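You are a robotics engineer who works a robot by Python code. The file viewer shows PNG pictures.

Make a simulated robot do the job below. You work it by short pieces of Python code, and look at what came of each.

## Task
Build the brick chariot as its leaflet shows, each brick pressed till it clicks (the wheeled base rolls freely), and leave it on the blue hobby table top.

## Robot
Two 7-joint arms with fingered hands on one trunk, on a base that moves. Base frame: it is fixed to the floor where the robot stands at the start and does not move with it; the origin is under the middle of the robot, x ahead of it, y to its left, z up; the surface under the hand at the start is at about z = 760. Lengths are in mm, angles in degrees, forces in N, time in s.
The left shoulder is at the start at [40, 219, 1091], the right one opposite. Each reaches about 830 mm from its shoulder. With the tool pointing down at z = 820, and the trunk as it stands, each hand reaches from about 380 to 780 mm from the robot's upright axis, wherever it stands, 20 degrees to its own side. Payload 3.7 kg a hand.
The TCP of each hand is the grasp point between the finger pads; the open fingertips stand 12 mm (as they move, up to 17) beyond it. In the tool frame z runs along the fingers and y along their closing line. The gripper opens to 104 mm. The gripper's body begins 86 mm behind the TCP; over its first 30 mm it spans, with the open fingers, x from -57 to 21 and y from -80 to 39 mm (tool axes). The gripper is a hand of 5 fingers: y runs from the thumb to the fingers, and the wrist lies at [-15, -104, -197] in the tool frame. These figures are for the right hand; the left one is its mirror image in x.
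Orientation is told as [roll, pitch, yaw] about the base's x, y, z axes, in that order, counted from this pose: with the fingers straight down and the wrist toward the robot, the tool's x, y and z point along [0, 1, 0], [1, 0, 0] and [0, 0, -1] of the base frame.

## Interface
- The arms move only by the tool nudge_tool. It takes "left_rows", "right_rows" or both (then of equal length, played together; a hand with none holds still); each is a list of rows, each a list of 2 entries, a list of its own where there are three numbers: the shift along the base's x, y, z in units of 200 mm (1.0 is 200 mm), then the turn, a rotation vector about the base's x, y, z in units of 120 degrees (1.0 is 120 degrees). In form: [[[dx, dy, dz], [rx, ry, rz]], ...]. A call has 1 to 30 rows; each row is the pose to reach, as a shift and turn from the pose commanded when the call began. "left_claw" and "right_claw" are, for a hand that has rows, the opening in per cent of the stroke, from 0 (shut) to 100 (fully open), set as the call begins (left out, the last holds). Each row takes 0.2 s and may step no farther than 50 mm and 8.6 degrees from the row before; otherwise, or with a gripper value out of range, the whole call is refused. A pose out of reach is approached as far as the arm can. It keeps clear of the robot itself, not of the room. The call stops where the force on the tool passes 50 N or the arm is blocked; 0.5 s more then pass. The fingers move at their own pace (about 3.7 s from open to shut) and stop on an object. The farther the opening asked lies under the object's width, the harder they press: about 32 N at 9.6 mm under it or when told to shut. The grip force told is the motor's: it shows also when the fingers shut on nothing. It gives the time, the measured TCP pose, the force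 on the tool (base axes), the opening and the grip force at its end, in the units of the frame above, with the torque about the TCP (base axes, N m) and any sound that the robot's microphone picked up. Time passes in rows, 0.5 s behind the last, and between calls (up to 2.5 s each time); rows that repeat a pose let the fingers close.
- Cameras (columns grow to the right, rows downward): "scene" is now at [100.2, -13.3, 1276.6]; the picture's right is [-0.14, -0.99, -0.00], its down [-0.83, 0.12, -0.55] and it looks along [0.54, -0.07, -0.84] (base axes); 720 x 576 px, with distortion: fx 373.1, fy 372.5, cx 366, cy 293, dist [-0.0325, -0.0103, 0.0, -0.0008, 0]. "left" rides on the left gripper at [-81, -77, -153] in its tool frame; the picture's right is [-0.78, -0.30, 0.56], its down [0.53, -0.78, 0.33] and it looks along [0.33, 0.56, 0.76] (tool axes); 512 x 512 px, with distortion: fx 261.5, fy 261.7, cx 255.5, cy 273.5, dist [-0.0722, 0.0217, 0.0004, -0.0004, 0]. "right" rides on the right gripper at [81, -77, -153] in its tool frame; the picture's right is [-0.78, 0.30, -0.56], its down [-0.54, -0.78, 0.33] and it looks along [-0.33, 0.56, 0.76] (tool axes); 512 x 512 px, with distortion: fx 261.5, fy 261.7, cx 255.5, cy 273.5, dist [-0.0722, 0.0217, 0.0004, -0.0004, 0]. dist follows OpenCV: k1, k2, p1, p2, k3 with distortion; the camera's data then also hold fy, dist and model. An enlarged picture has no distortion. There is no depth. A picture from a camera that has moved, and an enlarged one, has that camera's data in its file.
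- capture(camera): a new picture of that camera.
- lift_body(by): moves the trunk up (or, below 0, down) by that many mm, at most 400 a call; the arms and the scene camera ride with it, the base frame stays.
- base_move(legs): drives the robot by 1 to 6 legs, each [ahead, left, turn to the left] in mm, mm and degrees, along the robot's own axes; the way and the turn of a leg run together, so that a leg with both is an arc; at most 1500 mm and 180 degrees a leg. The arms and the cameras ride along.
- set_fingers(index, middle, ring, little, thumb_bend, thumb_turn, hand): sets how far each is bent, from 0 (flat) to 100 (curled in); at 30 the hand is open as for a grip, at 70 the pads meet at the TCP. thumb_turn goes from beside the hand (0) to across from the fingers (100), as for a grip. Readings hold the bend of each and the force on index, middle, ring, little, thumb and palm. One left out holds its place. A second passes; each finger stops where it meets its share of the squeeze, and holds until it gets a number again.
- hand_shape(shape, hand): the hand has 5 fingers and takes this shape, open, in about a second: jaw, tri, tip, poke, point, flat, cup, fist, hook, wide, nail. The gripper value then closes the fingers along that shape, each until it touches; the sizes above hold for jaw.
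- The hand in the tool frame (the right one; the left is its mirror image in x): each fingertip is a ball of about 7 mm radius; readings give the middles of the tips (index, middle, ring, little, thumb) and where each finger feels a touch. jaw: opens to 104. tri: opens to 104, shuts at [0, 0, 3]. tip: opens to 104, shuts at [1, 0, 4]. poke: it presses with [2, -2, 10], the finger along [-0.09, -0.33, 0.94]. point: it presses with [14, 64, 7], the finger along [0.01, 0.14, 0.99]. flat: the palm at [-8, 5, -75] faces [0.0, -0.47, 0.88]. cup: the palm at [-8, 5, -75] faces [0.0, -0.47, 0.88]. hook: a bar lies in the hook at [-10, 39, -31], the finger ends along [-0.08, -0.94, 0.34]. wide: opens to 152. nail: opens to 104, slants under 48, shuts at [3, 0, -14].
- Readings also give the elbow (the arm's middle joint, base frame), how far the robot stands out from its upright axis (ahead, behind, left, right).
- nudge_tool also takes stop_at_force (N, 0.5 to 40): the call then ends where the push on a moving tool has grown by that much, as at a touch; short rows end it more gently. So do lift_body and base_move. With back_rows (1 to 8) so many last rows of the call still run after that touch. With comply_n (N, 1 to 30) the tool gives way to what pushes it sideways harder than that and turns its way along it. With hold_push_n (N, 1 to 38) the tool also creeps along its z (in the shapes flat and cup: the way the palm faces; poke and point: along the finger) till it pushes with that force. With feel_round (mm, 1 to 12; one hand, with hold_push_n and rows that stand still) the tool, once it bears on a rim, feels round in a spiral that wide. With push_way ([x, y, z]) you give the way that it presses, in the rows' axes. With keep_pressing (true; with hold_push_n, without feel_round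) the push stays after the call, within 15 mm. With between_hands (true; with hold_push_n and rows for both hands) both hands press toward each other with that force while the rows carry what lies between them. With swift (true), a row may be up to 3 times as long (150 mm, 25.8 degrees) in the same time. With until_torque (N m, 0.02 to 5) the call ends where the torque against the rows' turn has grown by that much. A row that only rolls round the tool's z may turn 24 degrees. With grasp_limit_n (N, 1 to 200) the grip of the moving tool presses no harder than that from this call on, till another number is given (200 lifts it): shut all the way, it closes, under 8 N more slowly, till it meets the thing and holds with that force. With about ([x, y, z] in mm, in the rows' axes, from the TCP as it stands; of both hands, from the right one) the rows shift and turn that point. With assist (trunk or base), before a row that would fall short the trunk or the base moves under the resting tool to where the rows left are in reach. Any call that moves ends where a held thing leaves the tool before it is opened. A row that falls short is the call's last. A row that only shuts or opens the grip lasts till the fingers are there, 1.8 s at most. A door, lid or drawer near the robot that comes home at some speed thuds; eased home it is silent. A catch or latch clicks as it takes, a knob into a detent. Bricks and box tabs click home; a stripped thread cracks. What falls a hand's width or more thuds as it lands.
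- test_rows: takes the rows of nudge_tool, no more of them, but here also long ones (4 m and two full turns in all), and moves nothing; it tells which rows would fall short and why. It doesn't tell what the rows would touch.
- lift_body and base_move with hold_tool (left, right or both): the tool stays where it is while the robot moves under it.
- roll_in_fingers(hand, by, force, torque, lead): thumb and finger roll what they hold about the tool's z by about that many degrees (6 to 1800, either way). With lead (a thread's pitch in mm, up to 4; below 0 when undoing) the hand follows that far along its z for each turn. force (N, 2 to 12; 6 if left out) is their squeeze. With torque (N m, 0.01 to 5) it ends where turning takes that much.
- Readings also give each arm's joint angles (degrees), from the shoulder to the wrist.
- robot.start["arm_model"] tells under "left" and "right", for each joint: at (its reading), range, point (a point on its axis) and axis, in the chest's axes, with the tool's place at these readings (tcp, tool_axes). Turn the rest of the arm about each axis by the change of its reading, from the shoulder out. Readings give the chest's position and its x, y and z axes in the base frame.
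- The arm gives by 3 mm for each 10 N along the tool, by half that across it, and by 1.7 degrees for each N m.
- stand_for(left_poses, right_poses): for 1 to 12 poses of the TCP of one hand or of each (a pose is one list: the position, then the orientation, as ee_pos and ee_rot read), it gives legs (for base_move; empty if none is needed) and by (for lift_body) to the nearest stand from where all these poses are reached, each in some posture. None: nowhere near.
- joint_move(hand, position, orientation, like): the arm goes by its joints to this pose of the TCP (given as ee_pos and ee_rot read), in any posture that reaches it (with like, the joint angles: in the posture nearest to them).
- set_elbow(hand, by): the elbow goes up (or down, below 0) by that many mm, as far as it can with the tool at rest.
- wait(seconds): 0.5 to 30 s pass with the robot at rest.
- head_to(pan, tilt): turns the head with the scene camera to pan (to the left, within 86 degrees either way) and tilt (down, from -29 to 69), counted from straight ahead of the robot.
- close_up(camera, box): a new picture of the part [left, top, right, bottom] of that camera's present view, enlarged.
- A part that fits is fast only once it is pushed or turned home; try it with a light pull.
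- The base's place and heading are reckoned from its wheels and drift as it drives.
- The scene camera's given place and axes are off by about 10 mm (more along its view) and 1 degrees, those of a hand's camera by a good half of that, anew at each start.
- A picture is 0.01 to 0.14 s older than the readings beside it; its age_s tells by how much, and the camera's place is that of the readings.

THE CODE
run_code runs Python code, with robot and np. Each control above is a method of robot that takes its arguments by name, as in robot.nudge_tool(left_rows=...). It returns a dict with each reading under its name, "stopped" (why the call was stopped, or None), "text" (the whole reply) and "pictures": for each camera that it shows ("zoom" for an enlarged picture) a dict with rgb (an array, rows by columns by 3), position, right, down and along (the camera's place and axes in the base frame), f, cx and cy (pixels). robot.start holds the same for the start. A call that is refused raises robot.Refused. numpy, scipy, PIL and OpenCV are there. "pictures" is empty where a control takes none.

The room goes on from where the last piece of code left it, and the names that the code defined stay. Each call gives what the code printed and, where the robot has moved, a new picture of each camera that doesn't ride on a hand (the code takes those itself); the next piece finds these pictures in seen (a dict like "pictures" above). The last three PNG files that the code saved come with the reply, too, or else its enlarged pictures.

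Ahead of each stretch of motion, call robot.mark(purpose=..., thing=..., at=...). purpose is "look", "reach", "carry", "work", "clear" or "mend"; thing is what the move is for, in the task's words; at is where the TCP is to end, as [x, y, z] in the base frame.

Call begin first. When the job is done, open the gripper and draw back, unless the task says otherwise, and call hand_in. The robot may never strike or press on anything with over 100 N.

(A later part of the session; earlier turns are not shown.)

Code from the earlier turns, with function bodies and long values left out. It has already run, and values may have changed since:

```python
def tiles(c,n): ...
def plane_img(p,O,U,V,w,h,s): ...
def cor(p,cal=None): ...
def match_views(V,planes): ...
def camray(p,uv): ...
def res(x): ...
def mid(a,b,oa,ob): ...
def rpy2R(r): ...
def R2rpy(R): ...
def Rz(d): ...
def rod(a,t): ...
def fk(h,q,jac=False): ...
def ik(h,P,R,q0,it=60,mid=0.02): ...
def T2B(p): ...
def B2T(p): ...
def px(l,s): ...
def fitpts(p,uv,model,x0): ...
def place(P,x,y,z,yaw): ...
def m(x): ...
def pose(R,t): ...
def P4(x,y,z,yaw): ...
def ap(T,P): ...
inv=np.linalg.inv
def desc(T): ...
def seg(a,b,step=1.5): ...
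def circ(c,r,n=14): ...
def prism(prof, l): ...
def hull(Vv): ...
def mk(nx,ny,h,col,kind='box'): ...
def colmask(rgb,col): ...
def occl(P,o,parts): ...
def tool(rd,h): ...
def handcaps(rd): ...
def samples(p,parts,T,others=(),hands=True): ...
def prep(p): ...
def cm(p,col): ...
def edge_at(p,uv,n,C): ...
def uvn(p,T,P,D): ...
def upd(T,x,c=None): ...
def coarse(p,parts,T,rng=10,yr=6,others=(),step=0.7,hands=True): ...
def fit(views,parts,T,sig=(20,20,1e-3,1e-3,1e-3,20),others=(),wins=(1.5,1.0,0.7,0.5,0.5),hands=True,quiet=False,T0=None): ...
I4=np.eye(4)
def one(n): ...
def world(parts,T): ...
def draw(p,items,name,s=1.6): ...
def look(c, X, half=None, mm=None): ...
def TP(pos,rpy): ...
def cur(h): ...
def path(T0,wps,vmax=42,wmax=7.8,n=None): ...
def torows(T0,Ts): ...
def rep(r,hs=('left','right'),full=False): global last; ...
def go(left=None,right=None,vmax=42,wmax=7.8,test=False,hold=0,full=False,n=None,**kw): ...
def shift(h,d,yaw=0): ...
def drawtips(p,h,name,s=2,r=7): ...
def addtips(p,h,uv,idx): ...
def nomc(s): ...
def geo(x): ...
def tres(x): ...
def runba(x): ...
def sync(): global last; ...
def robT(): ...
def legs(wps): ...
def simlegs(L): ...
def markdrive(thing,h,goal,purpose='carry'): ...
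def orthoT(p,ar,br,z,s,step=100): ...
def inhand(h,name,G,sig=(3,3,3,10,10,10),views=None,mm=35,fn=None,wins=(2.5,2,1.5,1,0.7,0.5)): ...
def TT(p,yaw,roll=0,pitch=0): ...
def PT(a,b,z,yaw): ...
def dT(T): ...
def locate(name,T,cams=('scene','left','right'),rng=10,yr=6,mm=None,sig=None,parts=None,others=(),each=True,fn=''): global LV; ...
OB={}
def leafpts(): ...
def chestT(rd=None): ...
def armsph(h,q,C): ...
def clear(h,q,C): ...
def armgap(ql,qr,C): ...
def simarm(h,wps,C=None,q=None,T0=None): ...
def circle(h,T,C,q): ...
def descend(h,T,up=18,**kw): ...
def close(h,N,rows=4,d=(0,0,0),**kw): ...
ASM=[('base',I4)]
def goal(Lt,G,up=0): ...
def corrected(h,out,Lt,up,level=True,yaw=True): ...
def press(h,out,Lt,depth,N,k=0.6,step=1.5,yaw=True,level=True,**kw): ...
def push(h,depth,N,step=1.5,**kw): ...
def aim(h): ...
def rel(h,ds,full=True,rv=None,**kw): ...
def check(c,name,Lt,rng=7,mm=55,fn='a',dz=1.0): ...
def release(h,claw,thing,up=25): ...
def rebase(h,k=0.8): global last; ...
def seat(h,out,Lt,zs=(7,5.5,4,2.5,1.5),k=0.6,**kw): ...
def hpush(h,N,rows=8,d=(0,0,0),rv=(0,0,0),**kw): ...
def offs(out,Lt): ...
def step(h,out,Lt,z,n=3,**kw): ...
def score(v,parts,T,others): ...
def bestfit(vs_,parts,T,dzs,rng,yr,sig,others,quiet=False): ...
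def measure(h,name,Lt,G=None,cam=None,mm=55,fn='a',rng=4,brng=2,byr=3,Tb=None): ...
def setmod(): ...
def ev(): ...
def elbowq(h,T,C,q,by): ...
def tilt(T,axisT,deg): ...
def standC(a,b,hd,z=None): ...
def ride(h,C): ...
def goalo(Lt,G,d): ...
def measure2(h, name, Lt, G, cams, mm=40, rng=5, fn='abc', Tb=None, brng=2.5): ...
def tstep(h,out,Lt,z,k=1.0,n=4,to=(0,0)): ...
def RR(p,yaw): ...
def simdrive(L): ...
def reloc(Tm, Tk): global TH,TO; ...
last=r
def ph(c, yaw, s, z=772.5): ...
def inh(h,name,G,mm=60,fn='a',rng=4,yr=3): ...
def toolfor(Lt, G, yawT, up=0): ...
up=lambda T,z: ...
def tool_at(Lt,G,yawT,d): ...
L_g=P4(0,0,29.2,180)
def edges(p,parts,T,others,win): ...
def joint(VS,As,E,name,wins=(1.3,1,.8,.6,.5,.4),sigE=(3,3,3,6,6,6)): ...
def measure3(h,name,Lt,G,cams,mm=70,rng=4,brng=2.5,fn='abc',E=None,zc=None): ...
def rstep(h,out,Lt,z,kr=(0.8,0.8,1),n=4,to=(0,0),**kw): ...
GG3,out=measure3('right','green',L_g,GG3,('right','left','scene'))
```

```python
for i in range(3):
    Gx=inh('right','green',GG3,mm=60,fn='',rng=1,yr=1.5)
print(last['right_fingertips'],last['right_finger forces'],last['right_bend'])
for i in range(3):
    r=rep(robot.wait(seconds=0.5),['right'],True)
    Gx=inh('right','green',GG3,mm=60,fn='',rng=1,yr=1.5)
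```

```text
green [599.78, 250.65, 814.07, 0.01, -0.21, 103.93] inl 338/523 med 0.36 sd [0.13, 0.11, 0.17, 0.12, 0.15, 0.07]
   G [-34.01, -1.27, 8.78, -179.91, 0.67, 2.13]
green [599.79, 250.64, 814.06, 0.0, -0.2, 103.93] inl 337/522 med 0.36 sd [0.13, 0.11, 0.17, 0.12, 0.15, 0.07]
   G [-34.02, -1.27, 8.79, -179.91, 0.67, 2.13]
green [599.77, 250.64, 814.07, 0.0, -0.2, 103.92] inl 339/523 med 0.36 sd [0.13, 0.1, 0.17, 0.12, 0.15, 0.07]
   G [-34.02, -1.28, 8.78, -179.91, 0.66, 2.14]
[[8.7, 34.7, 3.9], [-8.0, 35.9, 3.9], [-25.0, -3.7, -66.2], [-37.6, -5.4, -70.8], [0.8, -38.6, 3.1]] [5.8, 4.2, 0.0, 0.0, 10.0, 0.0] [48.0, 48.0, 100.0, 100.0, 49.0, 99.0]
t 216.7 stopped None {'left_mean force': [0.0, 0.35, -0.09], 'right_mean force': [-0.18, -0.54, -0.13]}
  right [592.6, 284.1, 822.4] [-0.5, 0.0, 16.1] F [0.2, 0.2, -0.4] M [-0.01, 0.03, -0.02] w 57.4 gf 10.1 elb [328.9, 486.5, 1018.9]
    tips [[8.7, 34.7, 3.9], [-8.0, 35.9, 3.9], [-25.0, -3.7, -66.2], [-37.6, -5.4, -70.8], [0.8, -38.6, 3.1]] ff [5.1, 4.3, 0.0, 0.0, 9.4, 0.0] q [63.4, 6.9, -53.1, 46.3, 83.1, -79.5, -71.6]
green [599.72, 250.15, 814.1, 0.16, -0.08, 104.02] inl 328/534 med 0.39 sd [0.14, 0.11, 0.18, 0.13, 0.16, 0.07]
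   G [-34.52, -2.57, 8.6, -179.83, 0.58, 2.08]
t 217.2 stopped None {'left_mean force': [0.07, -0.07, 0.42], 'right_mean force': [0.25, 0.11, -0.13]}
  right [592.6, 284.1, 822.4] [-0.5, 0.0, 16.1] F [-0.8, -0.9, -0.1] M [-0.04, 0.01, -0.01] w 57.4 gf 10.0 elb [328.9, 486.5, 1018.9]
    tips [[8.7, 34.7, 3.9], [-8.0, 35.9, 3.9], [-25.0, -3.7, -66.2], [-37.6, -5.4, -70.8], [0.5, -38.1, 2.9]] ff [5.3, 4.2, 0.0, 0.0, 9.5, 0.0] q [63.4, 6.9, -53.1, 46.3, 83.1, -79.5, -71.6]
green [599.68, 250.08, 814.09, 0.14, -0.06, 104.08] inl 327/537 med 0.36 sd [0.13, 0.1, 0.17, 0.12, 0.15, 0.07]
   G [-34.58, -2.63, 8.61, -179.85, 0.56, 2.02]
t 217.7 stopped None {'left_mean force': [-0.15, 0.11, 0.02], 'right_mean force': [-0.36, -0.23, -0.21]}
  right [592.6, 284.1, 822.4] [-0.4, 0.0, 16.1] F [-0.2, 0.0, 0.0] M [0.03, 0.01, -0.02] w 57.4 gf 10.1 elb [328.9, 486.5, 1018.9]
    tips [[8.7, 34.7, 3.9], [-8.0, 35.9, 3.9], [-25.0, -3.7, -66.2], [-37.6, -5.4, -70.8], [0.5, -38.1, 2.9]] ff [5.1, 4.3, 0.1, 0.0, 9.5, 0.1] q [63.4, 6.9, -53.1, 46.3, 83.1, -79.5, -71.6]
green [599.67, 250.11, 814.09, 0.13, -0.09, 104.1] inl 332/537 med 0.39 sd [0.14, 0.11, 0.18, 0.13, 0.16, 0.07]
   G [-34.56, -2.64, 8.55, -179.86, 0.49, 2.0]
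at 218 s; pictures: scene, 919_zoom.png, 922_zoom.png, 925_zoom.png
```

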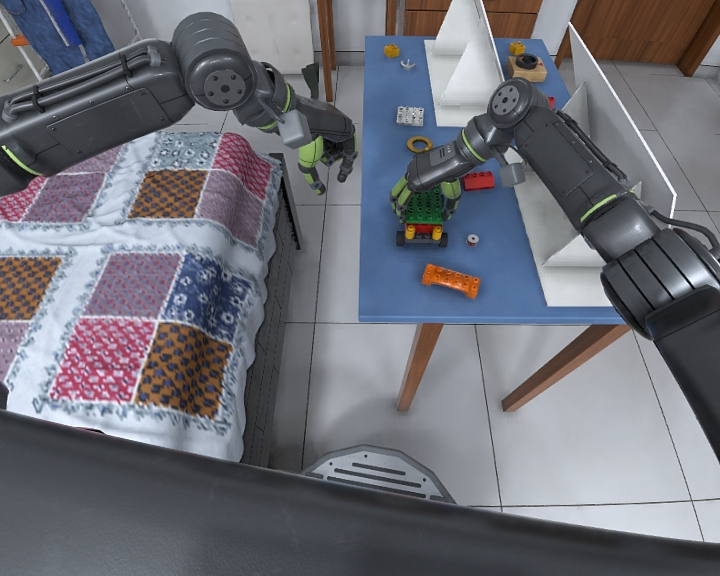

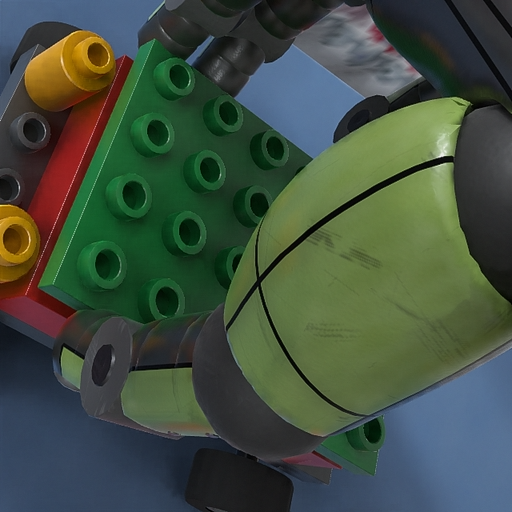

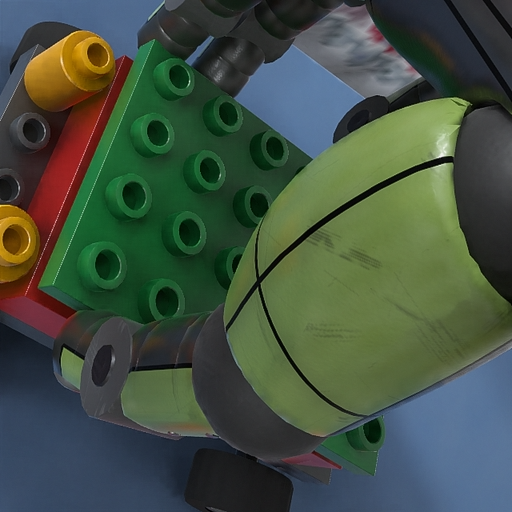

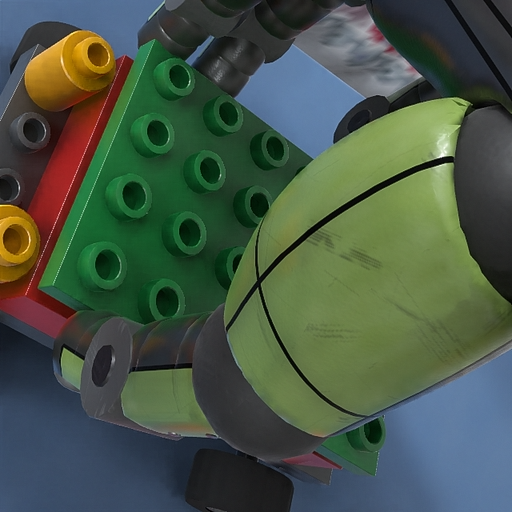

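```python
Rb=OB['base'][:3,:3]
rel('right',[Rb@np.array([0.1,-0.45,0])*min(1,(i+1)/4)+(0,0,-0.9*(i+1)/6) for i in range(6)])
GG3,out=measure3('right','green',L_g,GG3,('right','left','scene'))
```

```text
t 219.0 stopped None {}
  right [591.7, 285.5, 822.0] [-0.4, 0.0, 16.1] F [-0.7, 0.0, -0.2] M [0.0, 0.05, 0.01] w 57.1 gf 10.3 elb [328.3, 487.1, 1018.7]
    tips [[8.7, 34.7, 3.9], [-8.0, 35.9, 3.9], [-25.0, -3.7, -66.2], [-37.6, -5.4, -70.8], [-0.3, -38.6, 2.1]] ff [4.8, 4.6, 0.1, 0.0, 9.4, 0.0] q [63.3, 7.0, -53.1, 46.6, 83.0, -79.5, -71.5]
  single [0.77, 0.6, 3.43, -0.19, 0.08, 0.14]
   try [0.19, 0.21, 4.12, -0.41, 0.35, 0.28] score 7.960 med 0.46
   try [0.19, 0.21, 4.12, -0.41, 0.35, 0.28] score 7.956 med 0.46
   try [0.19, 0.21, 4.11, -0.42, 0.35, 0.27] score 7.957 med 0.46
>> offset [0.19, 0.21, 4.12, -0.41, 0.35, 0.28] sd [0.07, 0.06, 0.12, 0.15, 0.12, 0.07]
   bases [[436.82, -199.25, 781.47, -0.03, 0.16, -91.2], [435.13, -199.69, 779.64, 0.02, 0.3, -91.3], [435.29, -199.27, 780.06, -0.09, 0.2, -91.32]]
   G [-34.56, -0.8, 8.18, -179.43, 0.96, 0.53]
at 219 s; pictures: scene, a.png, b.png, c.png
```

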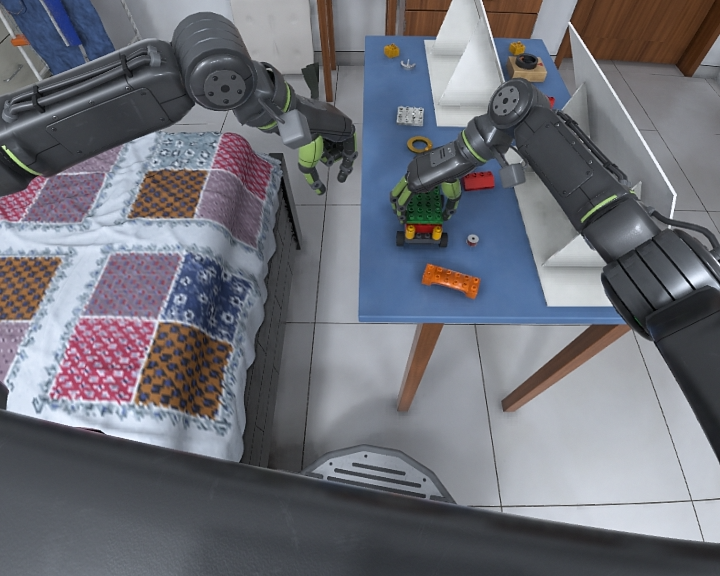

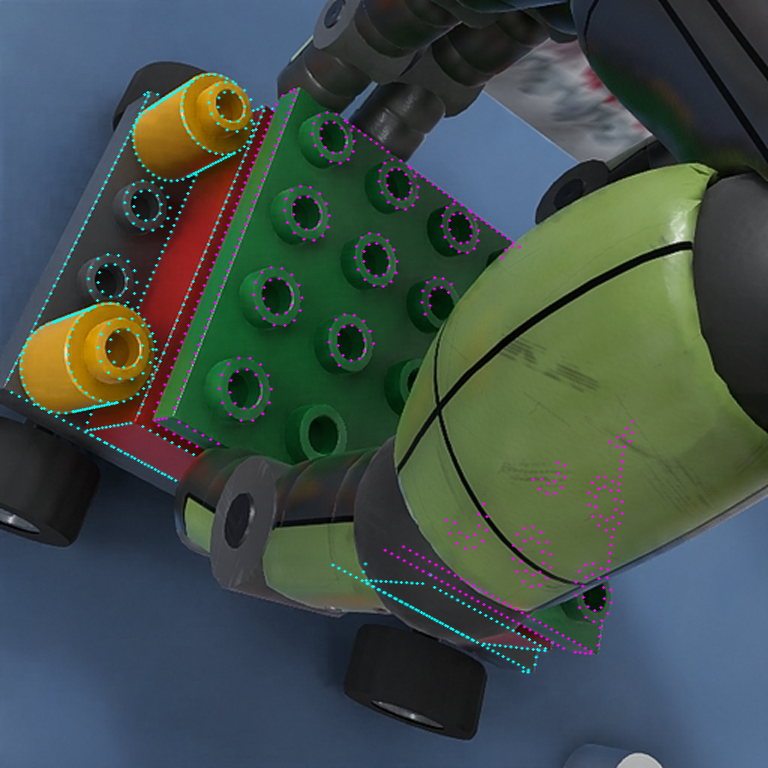

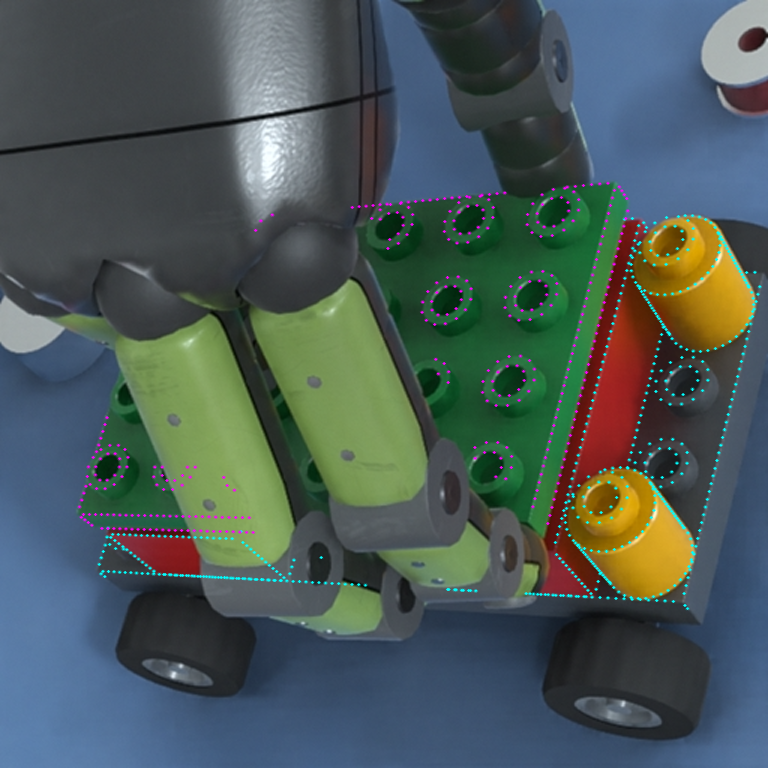

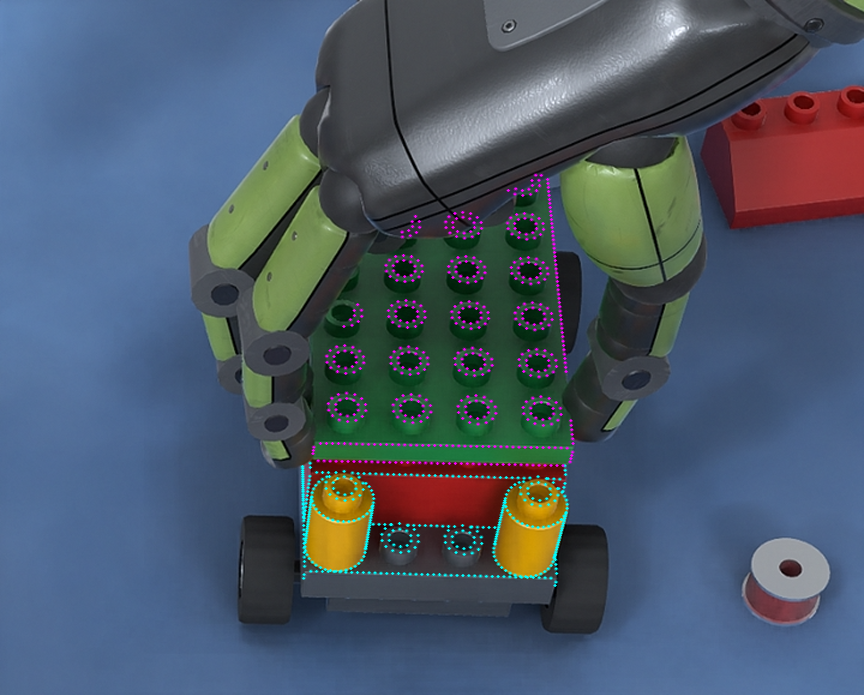

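```python
robot.mark(purpose='work',thing='green plate',at=(cur('right')[:3,3]-[0,0,2]).round(1).tolist())
rel('right',[(0,0,-z) for z in (0.7,1.5,2.4,3.3,4.0)])
GG3,out=measure3('right','green',L_g,GG3,('right','left','scene'))
```

```text
t 220.2 stopped None {}
  right [592.4, 284.4, 819.0] [-0.6, 0.0, 16.1] F [-1.8, -0.6, 3.8] M [0.0, -0.01, -0.02] w 57.3 gf 10.2 elb [331.1, 487.7, 1018.9]
    tips [[8.7, 34.7, 3.9], [-8.0, 35.9, 3.9], [-25.0, -3.7, -66.2], [-37.6, -5.4, -70.8], [-0.4, -38.4, 3.5]] ff [4.5, 4.2, 0.0, 0.0, 10.4, 0.0] q [63.2, 6.8, -53.0, 46.1, 83.0, -79.2, -72.0]
  single [0.51, 0.42, 2.57, -0.07, -0.75, -0.1]
   try [-0.11, 0.01, 3.37, -0.27, -0.54, 0.0] score 8.029 med 0.43
   try [-0.11, 0.01, 3.37, -0.27, -0.55, 0.0] score 8.031 med 0.43
   try [-0.11, 0.01, 3.37, -0.28, -0.54, 0.0] score 8.030 med 0.43
>> offset [-0.11, 0.01, 3.37, -0.27, -0.55, 0.0] sd [0.06, 0.06, 0.12, 0.15, 0.12, 0.07]
   bases [[437.51, -198.61, 780.48, 0.03, 0.05, -91.74], [434.37, -199.4, 779.33, 0.01, 0.35, -91.77], [435.72, -199.39, 780.19, -0.03, 0.15, -91.7]]
   G [-34.13, -1.24, 7.06, -179.57, 0.03, 1.28]
at 220 s; pictures: scene, a.png, b.png, c.png
```

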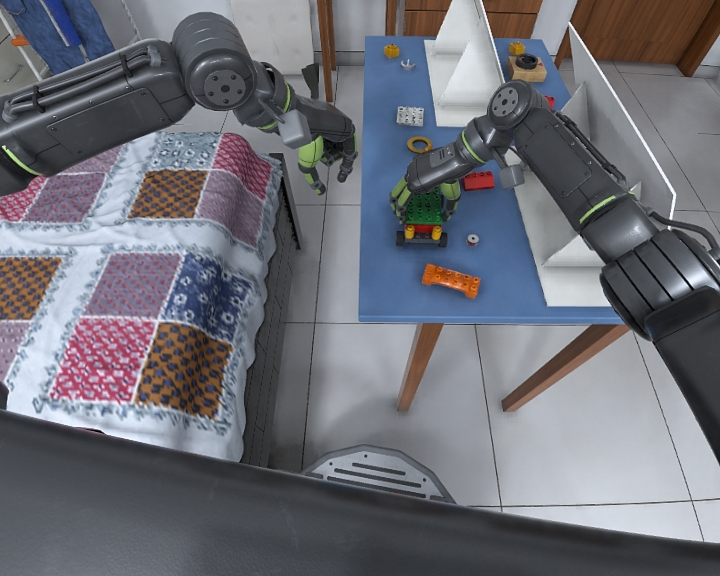

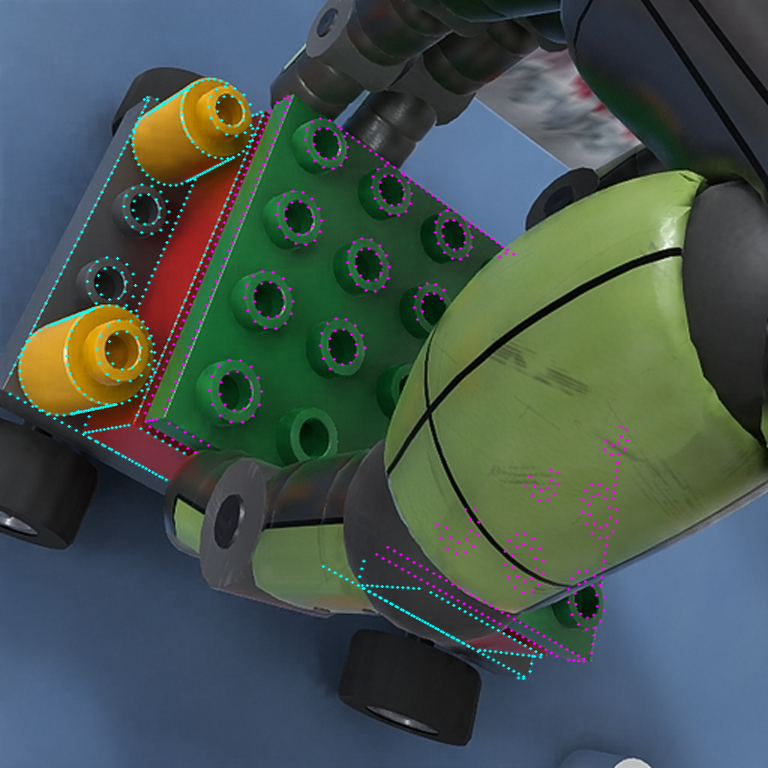

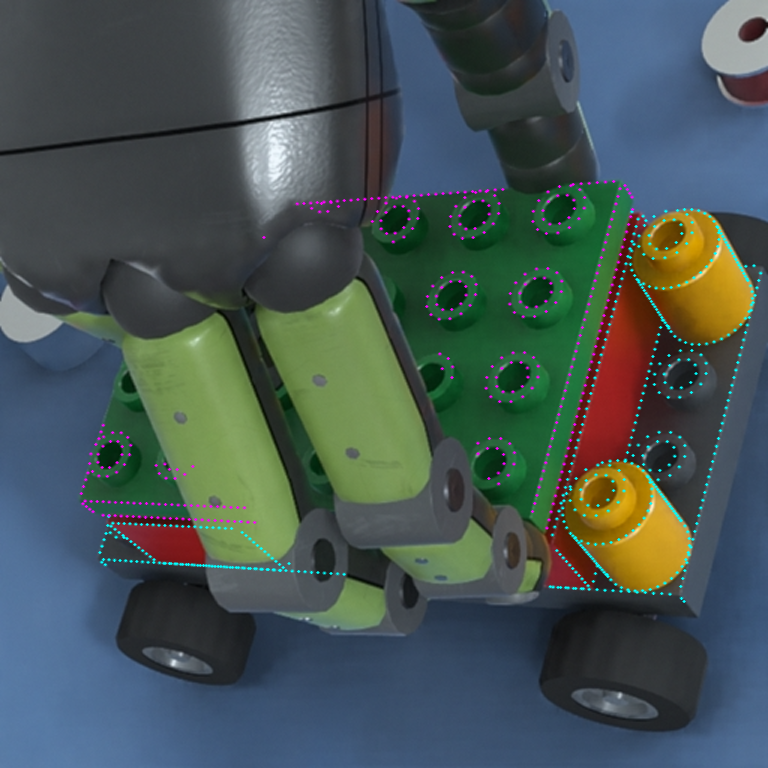

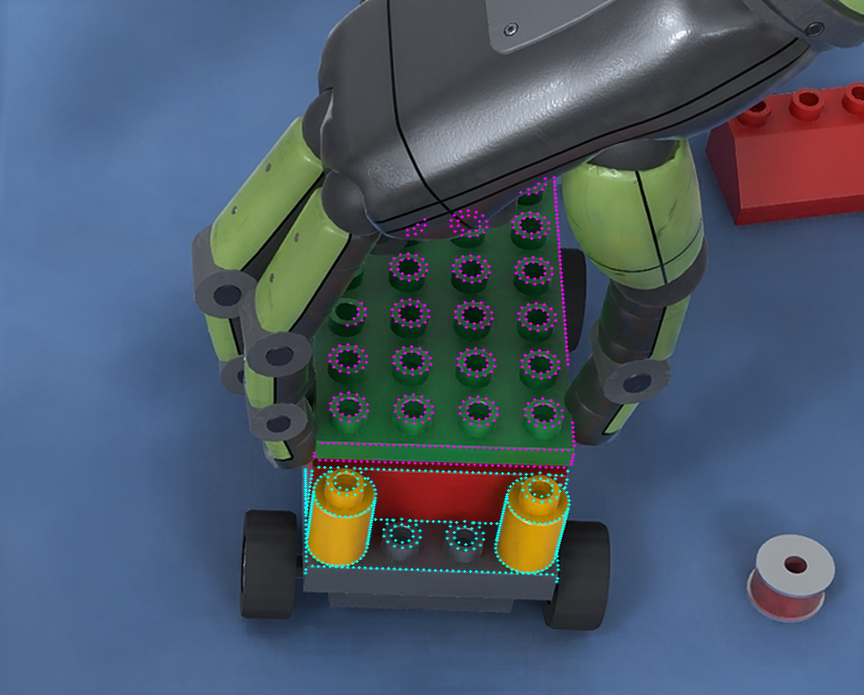

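```python
Tp=toolfor(P4(0,0,43.5+12+5,0),I4,-1.5)
robot.mark(purpose='reach',thing='green plate',at=Tp[:3,3].round(1).tolist())
rel('right',[(0,0,1.2),(0,0,2.2)],full=False)
rel('right',[(0,0,0),(0,0,1),(0,0,10),(0,0,22),(0,0,28)],full=False,right_claw=68)
r=go(right=[up(Tp,4),Tp],n=9,right_claw=0,grasp_limit_n=30,full=True);sync()
Eg=P4(0,0,29.2+3.5,180)
_,out=measure3('right','green',L_g,GG3,('right','left','scene'),E=Eg)
print('tips local',ap(inv(out[0][0])@cur('right'),last['right_fingertips']).round(1))
```

```text
t 221.3 stopped None {}
  right [591.7, 285.6, 820.8] [-0.3, -0.1, 16.1] F [0.9, 0.9, 1.1] M [0.03, -0.05, -0.01] w 57.8 gf 9.6 elb [325.5, 489.8, 1017.1]
t 223.5 stopped None {}
  right [592.0, 284.2, 847.5] [-0.4, -0.1, 16.2] F [0.7, 0.4, 0.5] M [-0.02, 0.0, 0.01] w 71.7 gf 0.0 elb [322.4, 485.6, 1027.4]
t 226.6 stopped None {}
  right [601.2, 253.6, 843.2] [-0.2, 0.1, 15.3] F [-1.0, 0.0, 0.1] M [0.02, -0.01, 0.02] w 0.0 gf 19.6 elb [375.9, 478.4, 1063.0]
    tips [[8.6, 3.3, 3.8], [-8.3, 3.2, 4.2], [-24.8, -7.5, -56.0], [-35.5, -8.1, -62.1], [0.4, -7.2, 2.7]] ff [0.1, 0.0, 0.0, 0.1, 0.0, 0.1] q [71.4, -1.0, -51.1, 26.3, 83.4, -80.7, -80.1]
  single [0.54, 0.38, 2.35, 0.1, -0.49, -0.05]
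   try [-0.01, -0.03, 3.23, -0.42, -0.52, 0.01] score 8.900 med 0.38
   try [-0.01, -0.03, 3.22, -0.42, -0.51, 0.01] score 8.899 med 0.38
   try [-0.01, -0.03, 3.22, -0.42, -0.52, 0.01] score 8.899 med 0.38
>> offset [-0.01, -0.03, 3.23, -0.42, -0.52, 0.01] sd [0.05, 0.03, 0.09, 0.11, 0.1, 0.04]
   bases [[436.65, -198.41, 780.83, -0.04, -0.07, -91.48], [434.13, -198.68, 779.3, 0.17, 0.02, -91.44], [435.48, -198.59, 780.33, 0.03, 0.01, -91.54]]
   G [-0.22, -0.3, 28.93, -179.63, -0.38, 0.16]
tips local [[ -8.9   3.6  57.5]
 [  8.    3.5  57.2]
 [ 24.4  -7.1 117.4]
 [ 35.1  -7.7 123.5]
 [ -0.7  -6.9  58.7]]
at 227 s; pictures: scene, a.png, b.png, c.png
```

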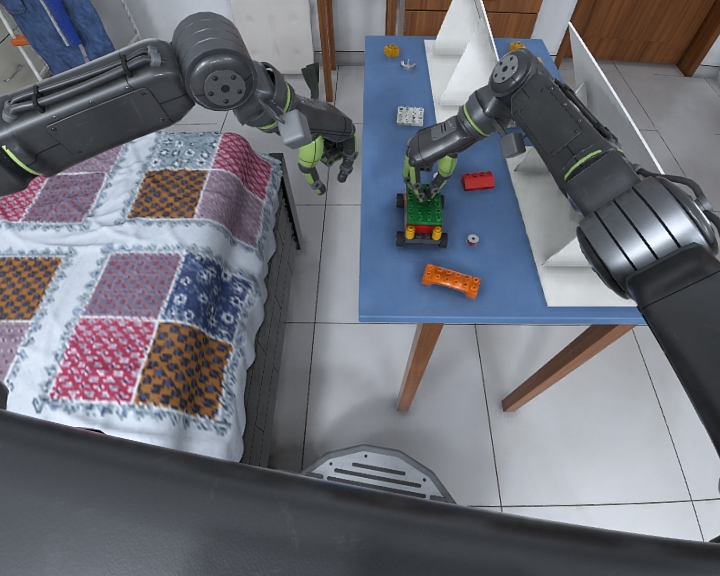

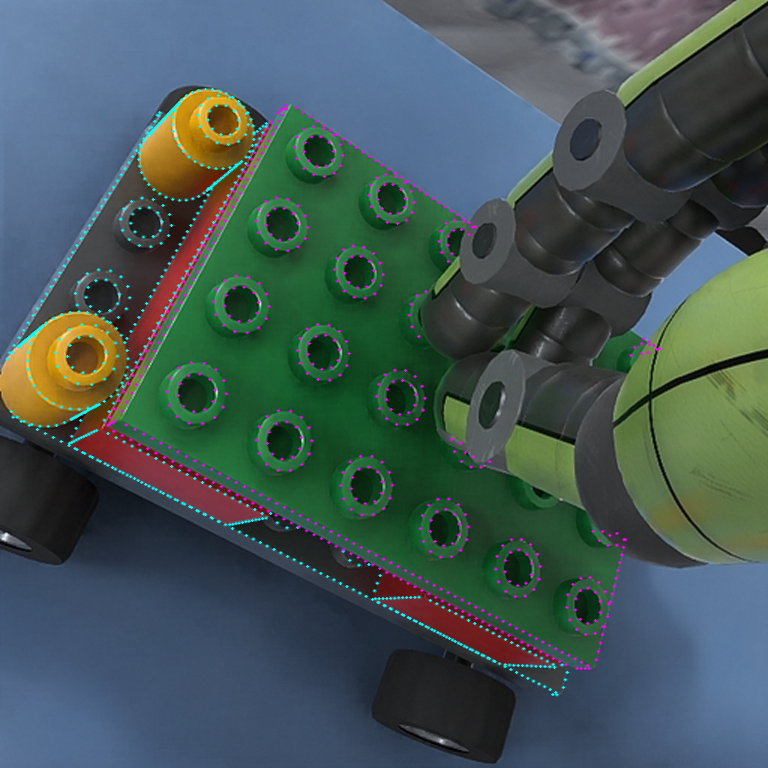

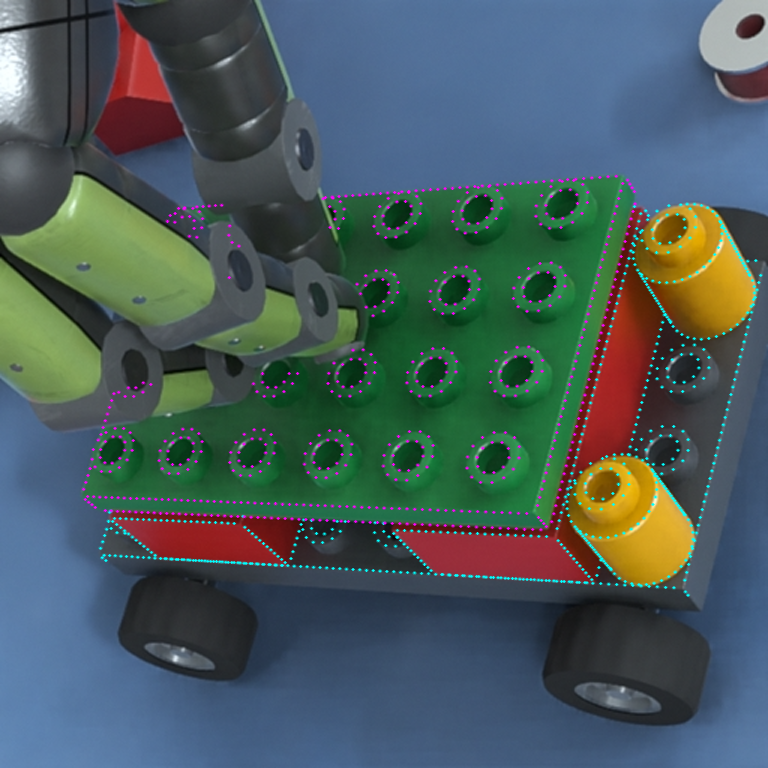

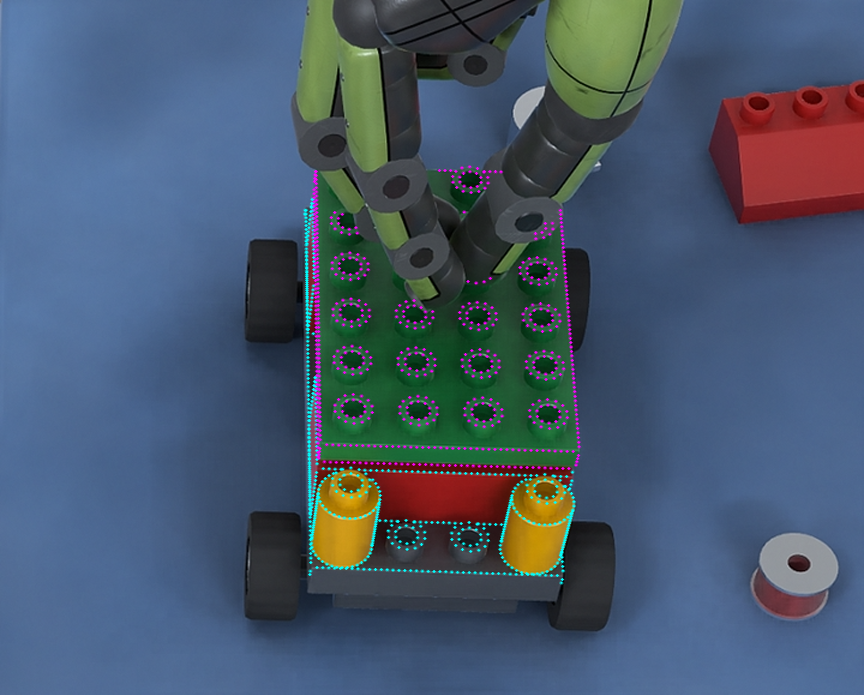

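```python
robot.mark(purpose='work',thing='green plate',at=(cur('right')[:3,3]-[0,0,11]).round(1).tolist())
d=OB['base'][:3,:3]@[0.3,-2.5,0]
rel('right',[d*.6+(0,0,-3),d+(0,0,-6),d+(0,0,-8),d+(0,0,-9.5)])
r=hpush('right',30,rows=9)
_,out=measure3('right','green',L_g,GG3,('right','left','scene'),E=P4(0,0,29.2+1.0,180))
```

```text
t 227.9 stopped None {}
  right [599.0, 251.1, 838.0] [-0.3, -0.1, 15.2] F [1.2, -0.2, 7.3] M [0.06, -0.05, 0.05] w 0.7 gf 3.3 elb [377.7, 478.3, 1068.2]
    tips [[10.2, 2.5, 3.5], [-9.7, 0.7, 2.4], [-24.9, -5.4, -60.8], [-37.3, -6.9, -66.8], [0.4, -2.1, 0.2]] ff [10.0, 0.1, 0.0, 0.0, 0.0, 0.1] q [72.7, -1.4, -56.8, 22.8, 89.6, -78.9, -82.5]
t 230.5 stopped None {'left_mean force': [-0.15, 0.22, 0.13], 'right_mean force': [1.88, 0.51, 25.42]}
  right [603.8, 250.1, 835.3] [-0.5, -0.6, 14.9] F [3.1, 0.8, 29.3] M [0.15, -0.03, -0.01] w 4.3 gf 3.4 elb [394.2, 478.0, 1076.0]
    tips [[7.3, -0.1, 1.2], [-9.4, 2.3, 3.5], [-24.9, -5.4, -60.8], [-37.3, -6.9, -66.8], [-0.8, -7.5, -0.4]] ff [30.8, 0.0, 0.0, 0.1, 0.0, 0.1] q [74.3, -4.7, -55.8, 14.9, 90.1, -78.4, -86.7]
  single [0.48, 0.31, 1.78, -0.21, -0.52, -0.06]
   try [-0.0, -0.04, 2.44, -0.62, -0.48, 0.03] score 8.771 med 0.40
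   try [-0.0, -0.05, 2.44, -0.61, -0.49, 0.03] score 8.771 med 0.41
   try [-0.0, -0.05, 2.44, -0.61, -0.49, 0.02] score 8.770 med 0.40
>> offset [-0.0, -0.04, 2.44, -0.62, -0.48, 0.03] sd [0.05, 0.04, 0.09, 0.12, 0.1, 0.05]
   bases [[436.64, -201.65, 780.66, 0.03, -0.1, -91.47], [435.76, -201.59, 779.97, 0.18, 0.04, -91.42], [435.61, -201.92, 780.27, -0.02, 0.09, -91.52]]
   G [-0.99, -3.33, 22.37, -178.64, -0.1, -0.2]
at 230 s; pictures: scene, a.png, b.png, c.png
```

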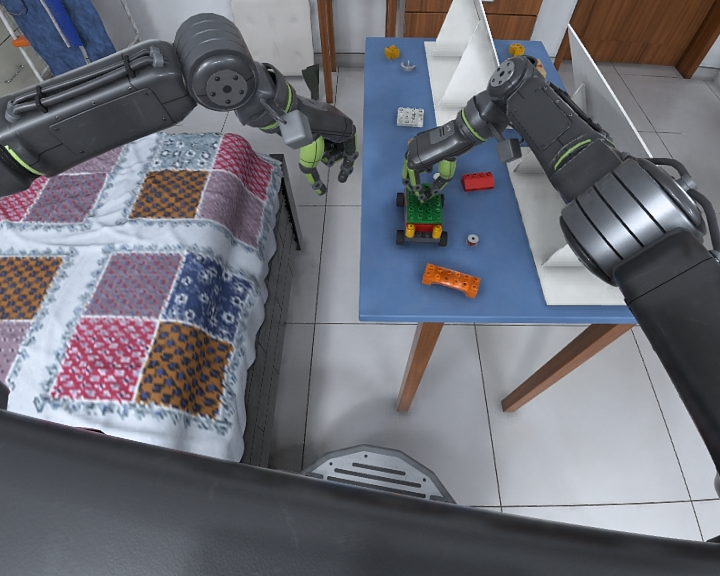

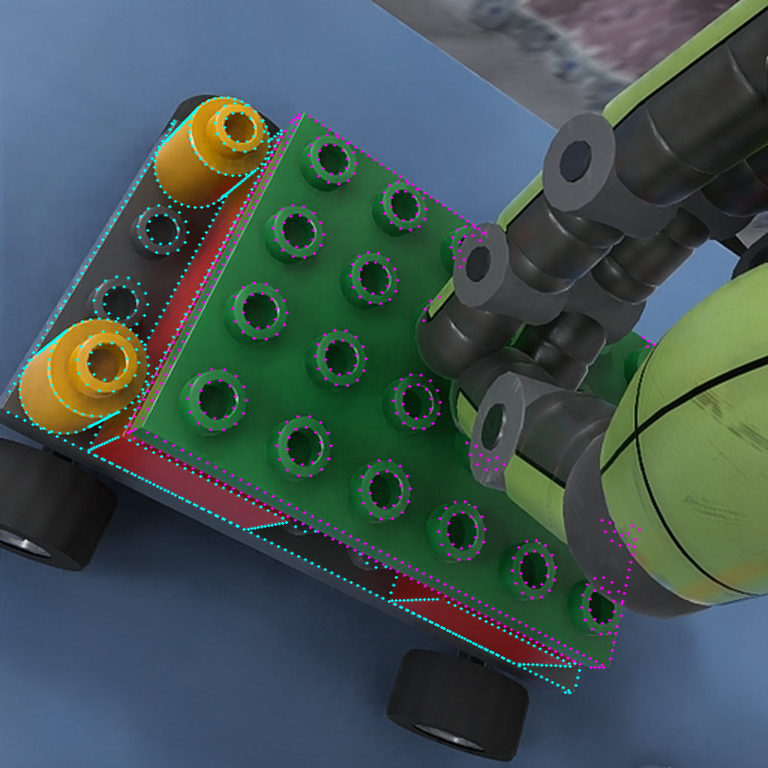

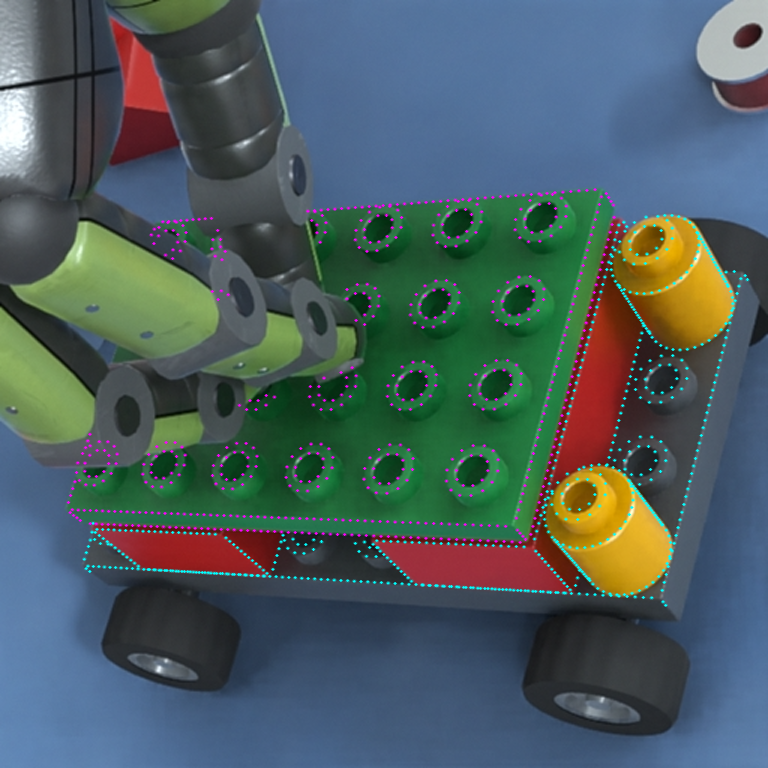

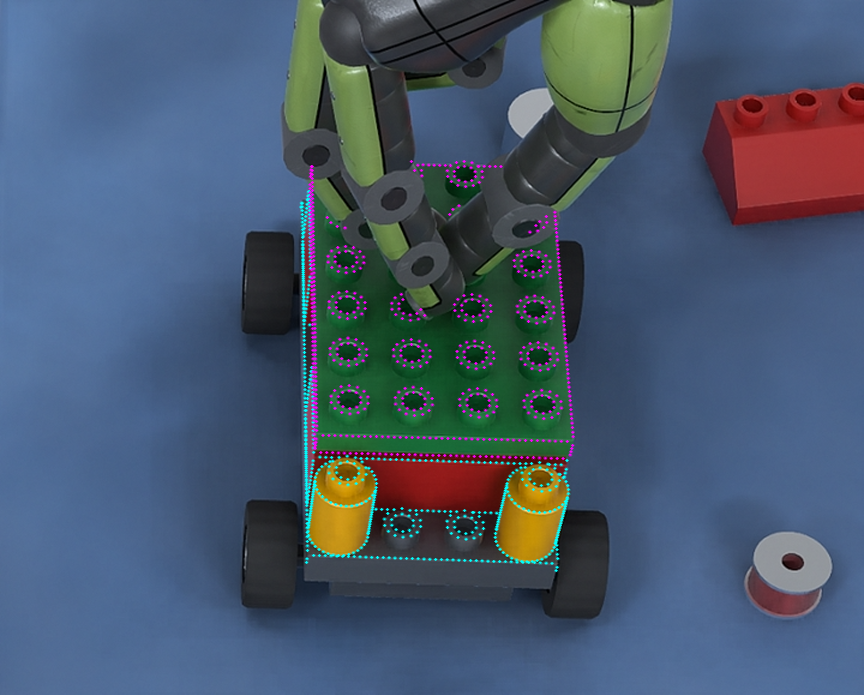

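```python
r=hpush('right',38,rows=9)
_,out=measure3('right','green',L_g,GG3,('right','left','scene'),E=P4(0,0,29.2+1.0,180));print(last['chest position'])
```

```text
t 232.6 stopped None {'left_mean force': [0.2, -0.02, -0.18], 'right_mean force': [-0.28, -0.18, 35.55], 'heard': 'click'}
  right [598.2, 248.6, 830.2] [-1.2, -0.2, 14.9] F [-6.6, -1.7, 39.5] M [-0.16, 0.13, -0.01] w 0.0 gf 4.9 elb [404.1, 483.5, 1081.6]
    tips [[8.3, -0.7, 3.5], [-10.0, 1.4, 3.1], [-24.7, -5.8, -59.9], [-36.8, -8.3, -64.9], [-0.6, -3.3, -0.4]] ff [0.0, 0.0, 0.0, 0.1, 42.7, 0.1] q [75.2, -6.5, -55.6, 10.1, 89.9, -77.7, -89.8]
  single [0.15, 0.2, -0.82, 0.33, 0.17, 0.12]
   try [-0.02, -0.01, -0.45, -0.06, -0.09, 0.0] score 8.701 med 0.38
   try [-0.02, -0.01, -0.45, -0.06, -0.09, 0.0] score 8.701 med 0.38
   try [-0.02, -0.01, -0.45, -0.06, -0.09, 0.0] score 8.701 med 0.38
>> offset [-0.02, -0.01, -0.45, -0.06, -0.09, 0.0] sd [0.05, 0.03, 0.09, 0.11, 0.1, 0.05]
   bases [[435.04, -203.67, 781.01, -0.03, -0.11, -91.63], [436.35, -202.37, 780.48, 0.25, -0.12, -91.39], [435.63, -202.06, 780.73, -0.06, 0.04, -91.53]]
   G [0.14, 1.62, 20.65, -179.63, 0.99, -0.22]
[525.7, 846.8, 1151.6]
at 233 s; pictures: scene, a.png, b.png, c.png
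```

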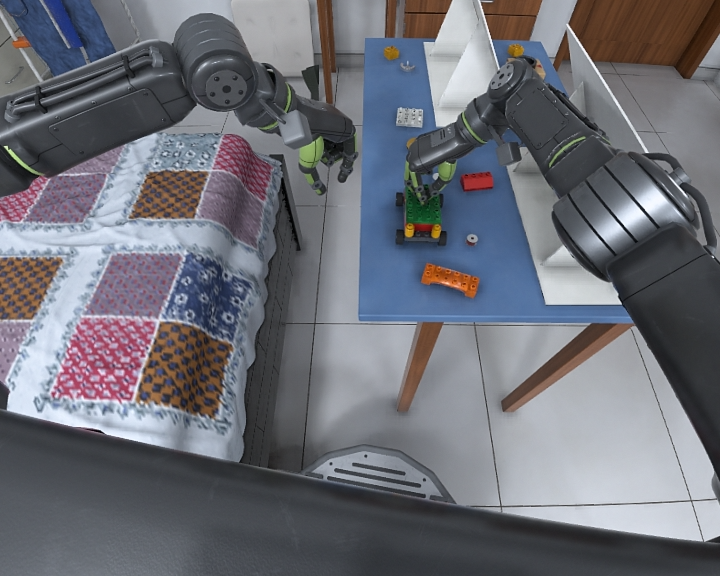

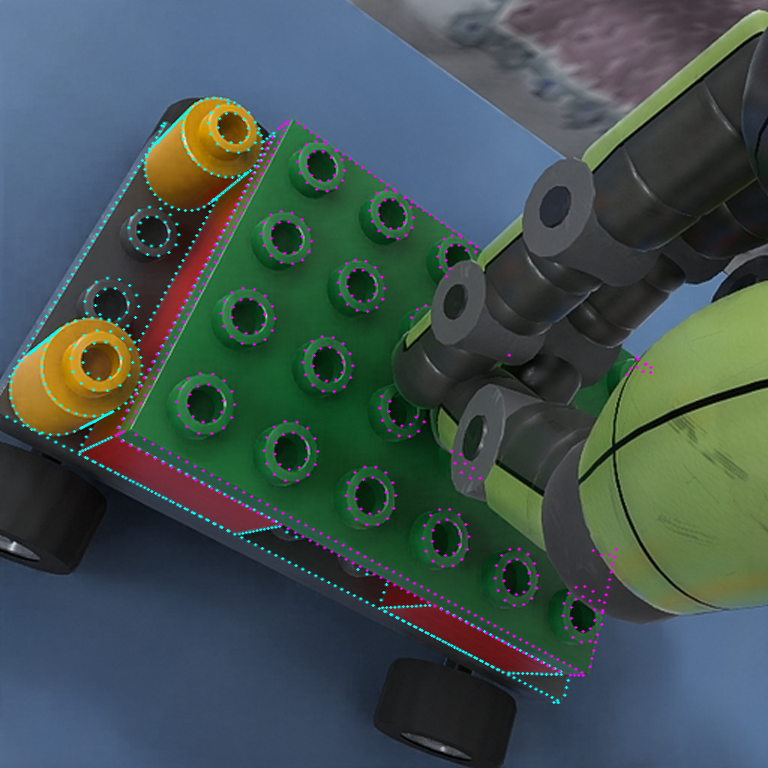

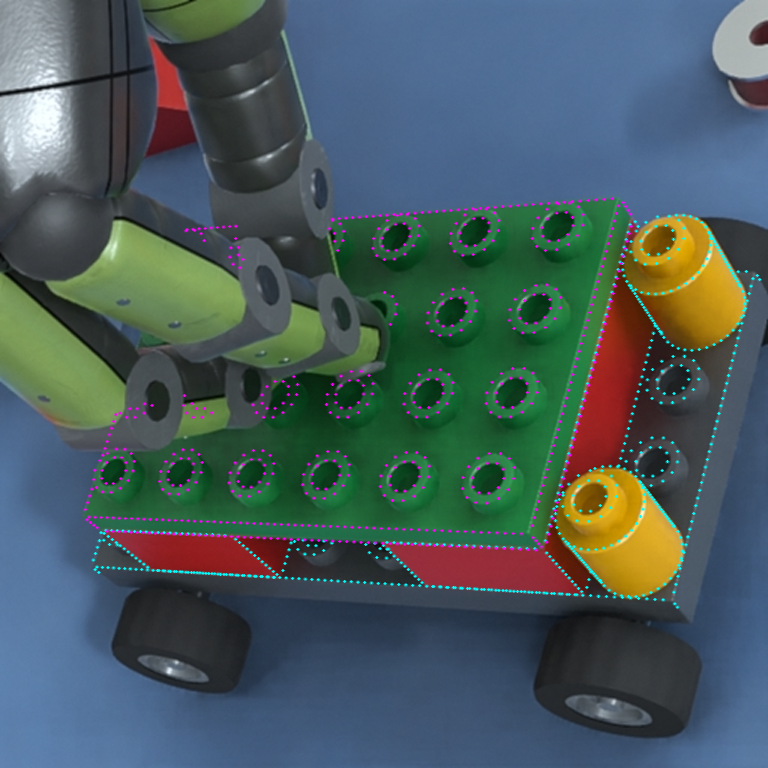

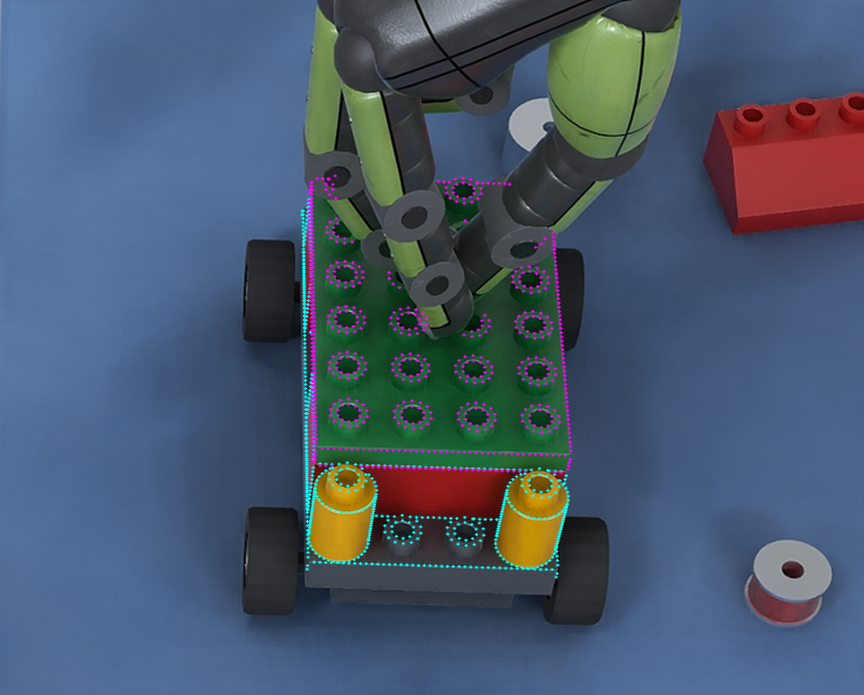

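```python
ASM.append(('green',L_g))
Cl=RR([400,190,1120],-15);Cr=RR([400,-190,1120],35)
robot.mark(purpose='clear',thing='green plate',at=Cr[:3,3].round(1).tolist())
d=aim('right');print(d)
rel('right',[(0,0,7),(0,0,14),(0,0,20),(0,0,26),(0,0,36),(0,0,50)],full=False)
wr=[shift('right',(0,0,60)),TT((400,-80,1040),-35),Cr]
qr=simarm('right',wr);ql=simarm('left',[Cl])
```

```text
aim - measured [  0.2   3.7 -23.8]
[  0.21912744   3.65126983 -23.76267052]
t 234.4 stopped None {}
  right [597.8, 250.3, 856.7] [0.1, 0.1, 14.7] F [0.2, 1.3, 0.0] M [-0.01, -0.01, 0.02] w 0.0 gf 7.0 elb [363.4, 471.8, 1071.7]
right err 0 clear 50 elbowT [  27.  247. 1148.] q [ 84.  58. -46. 123.  91. -92.  28.]
left err 0 clear 365 elbowT [ 977.  100. 1189.] q [100.  58. -63. 127.  85. -93.  53.]
at 234 s; pictures: scene
```

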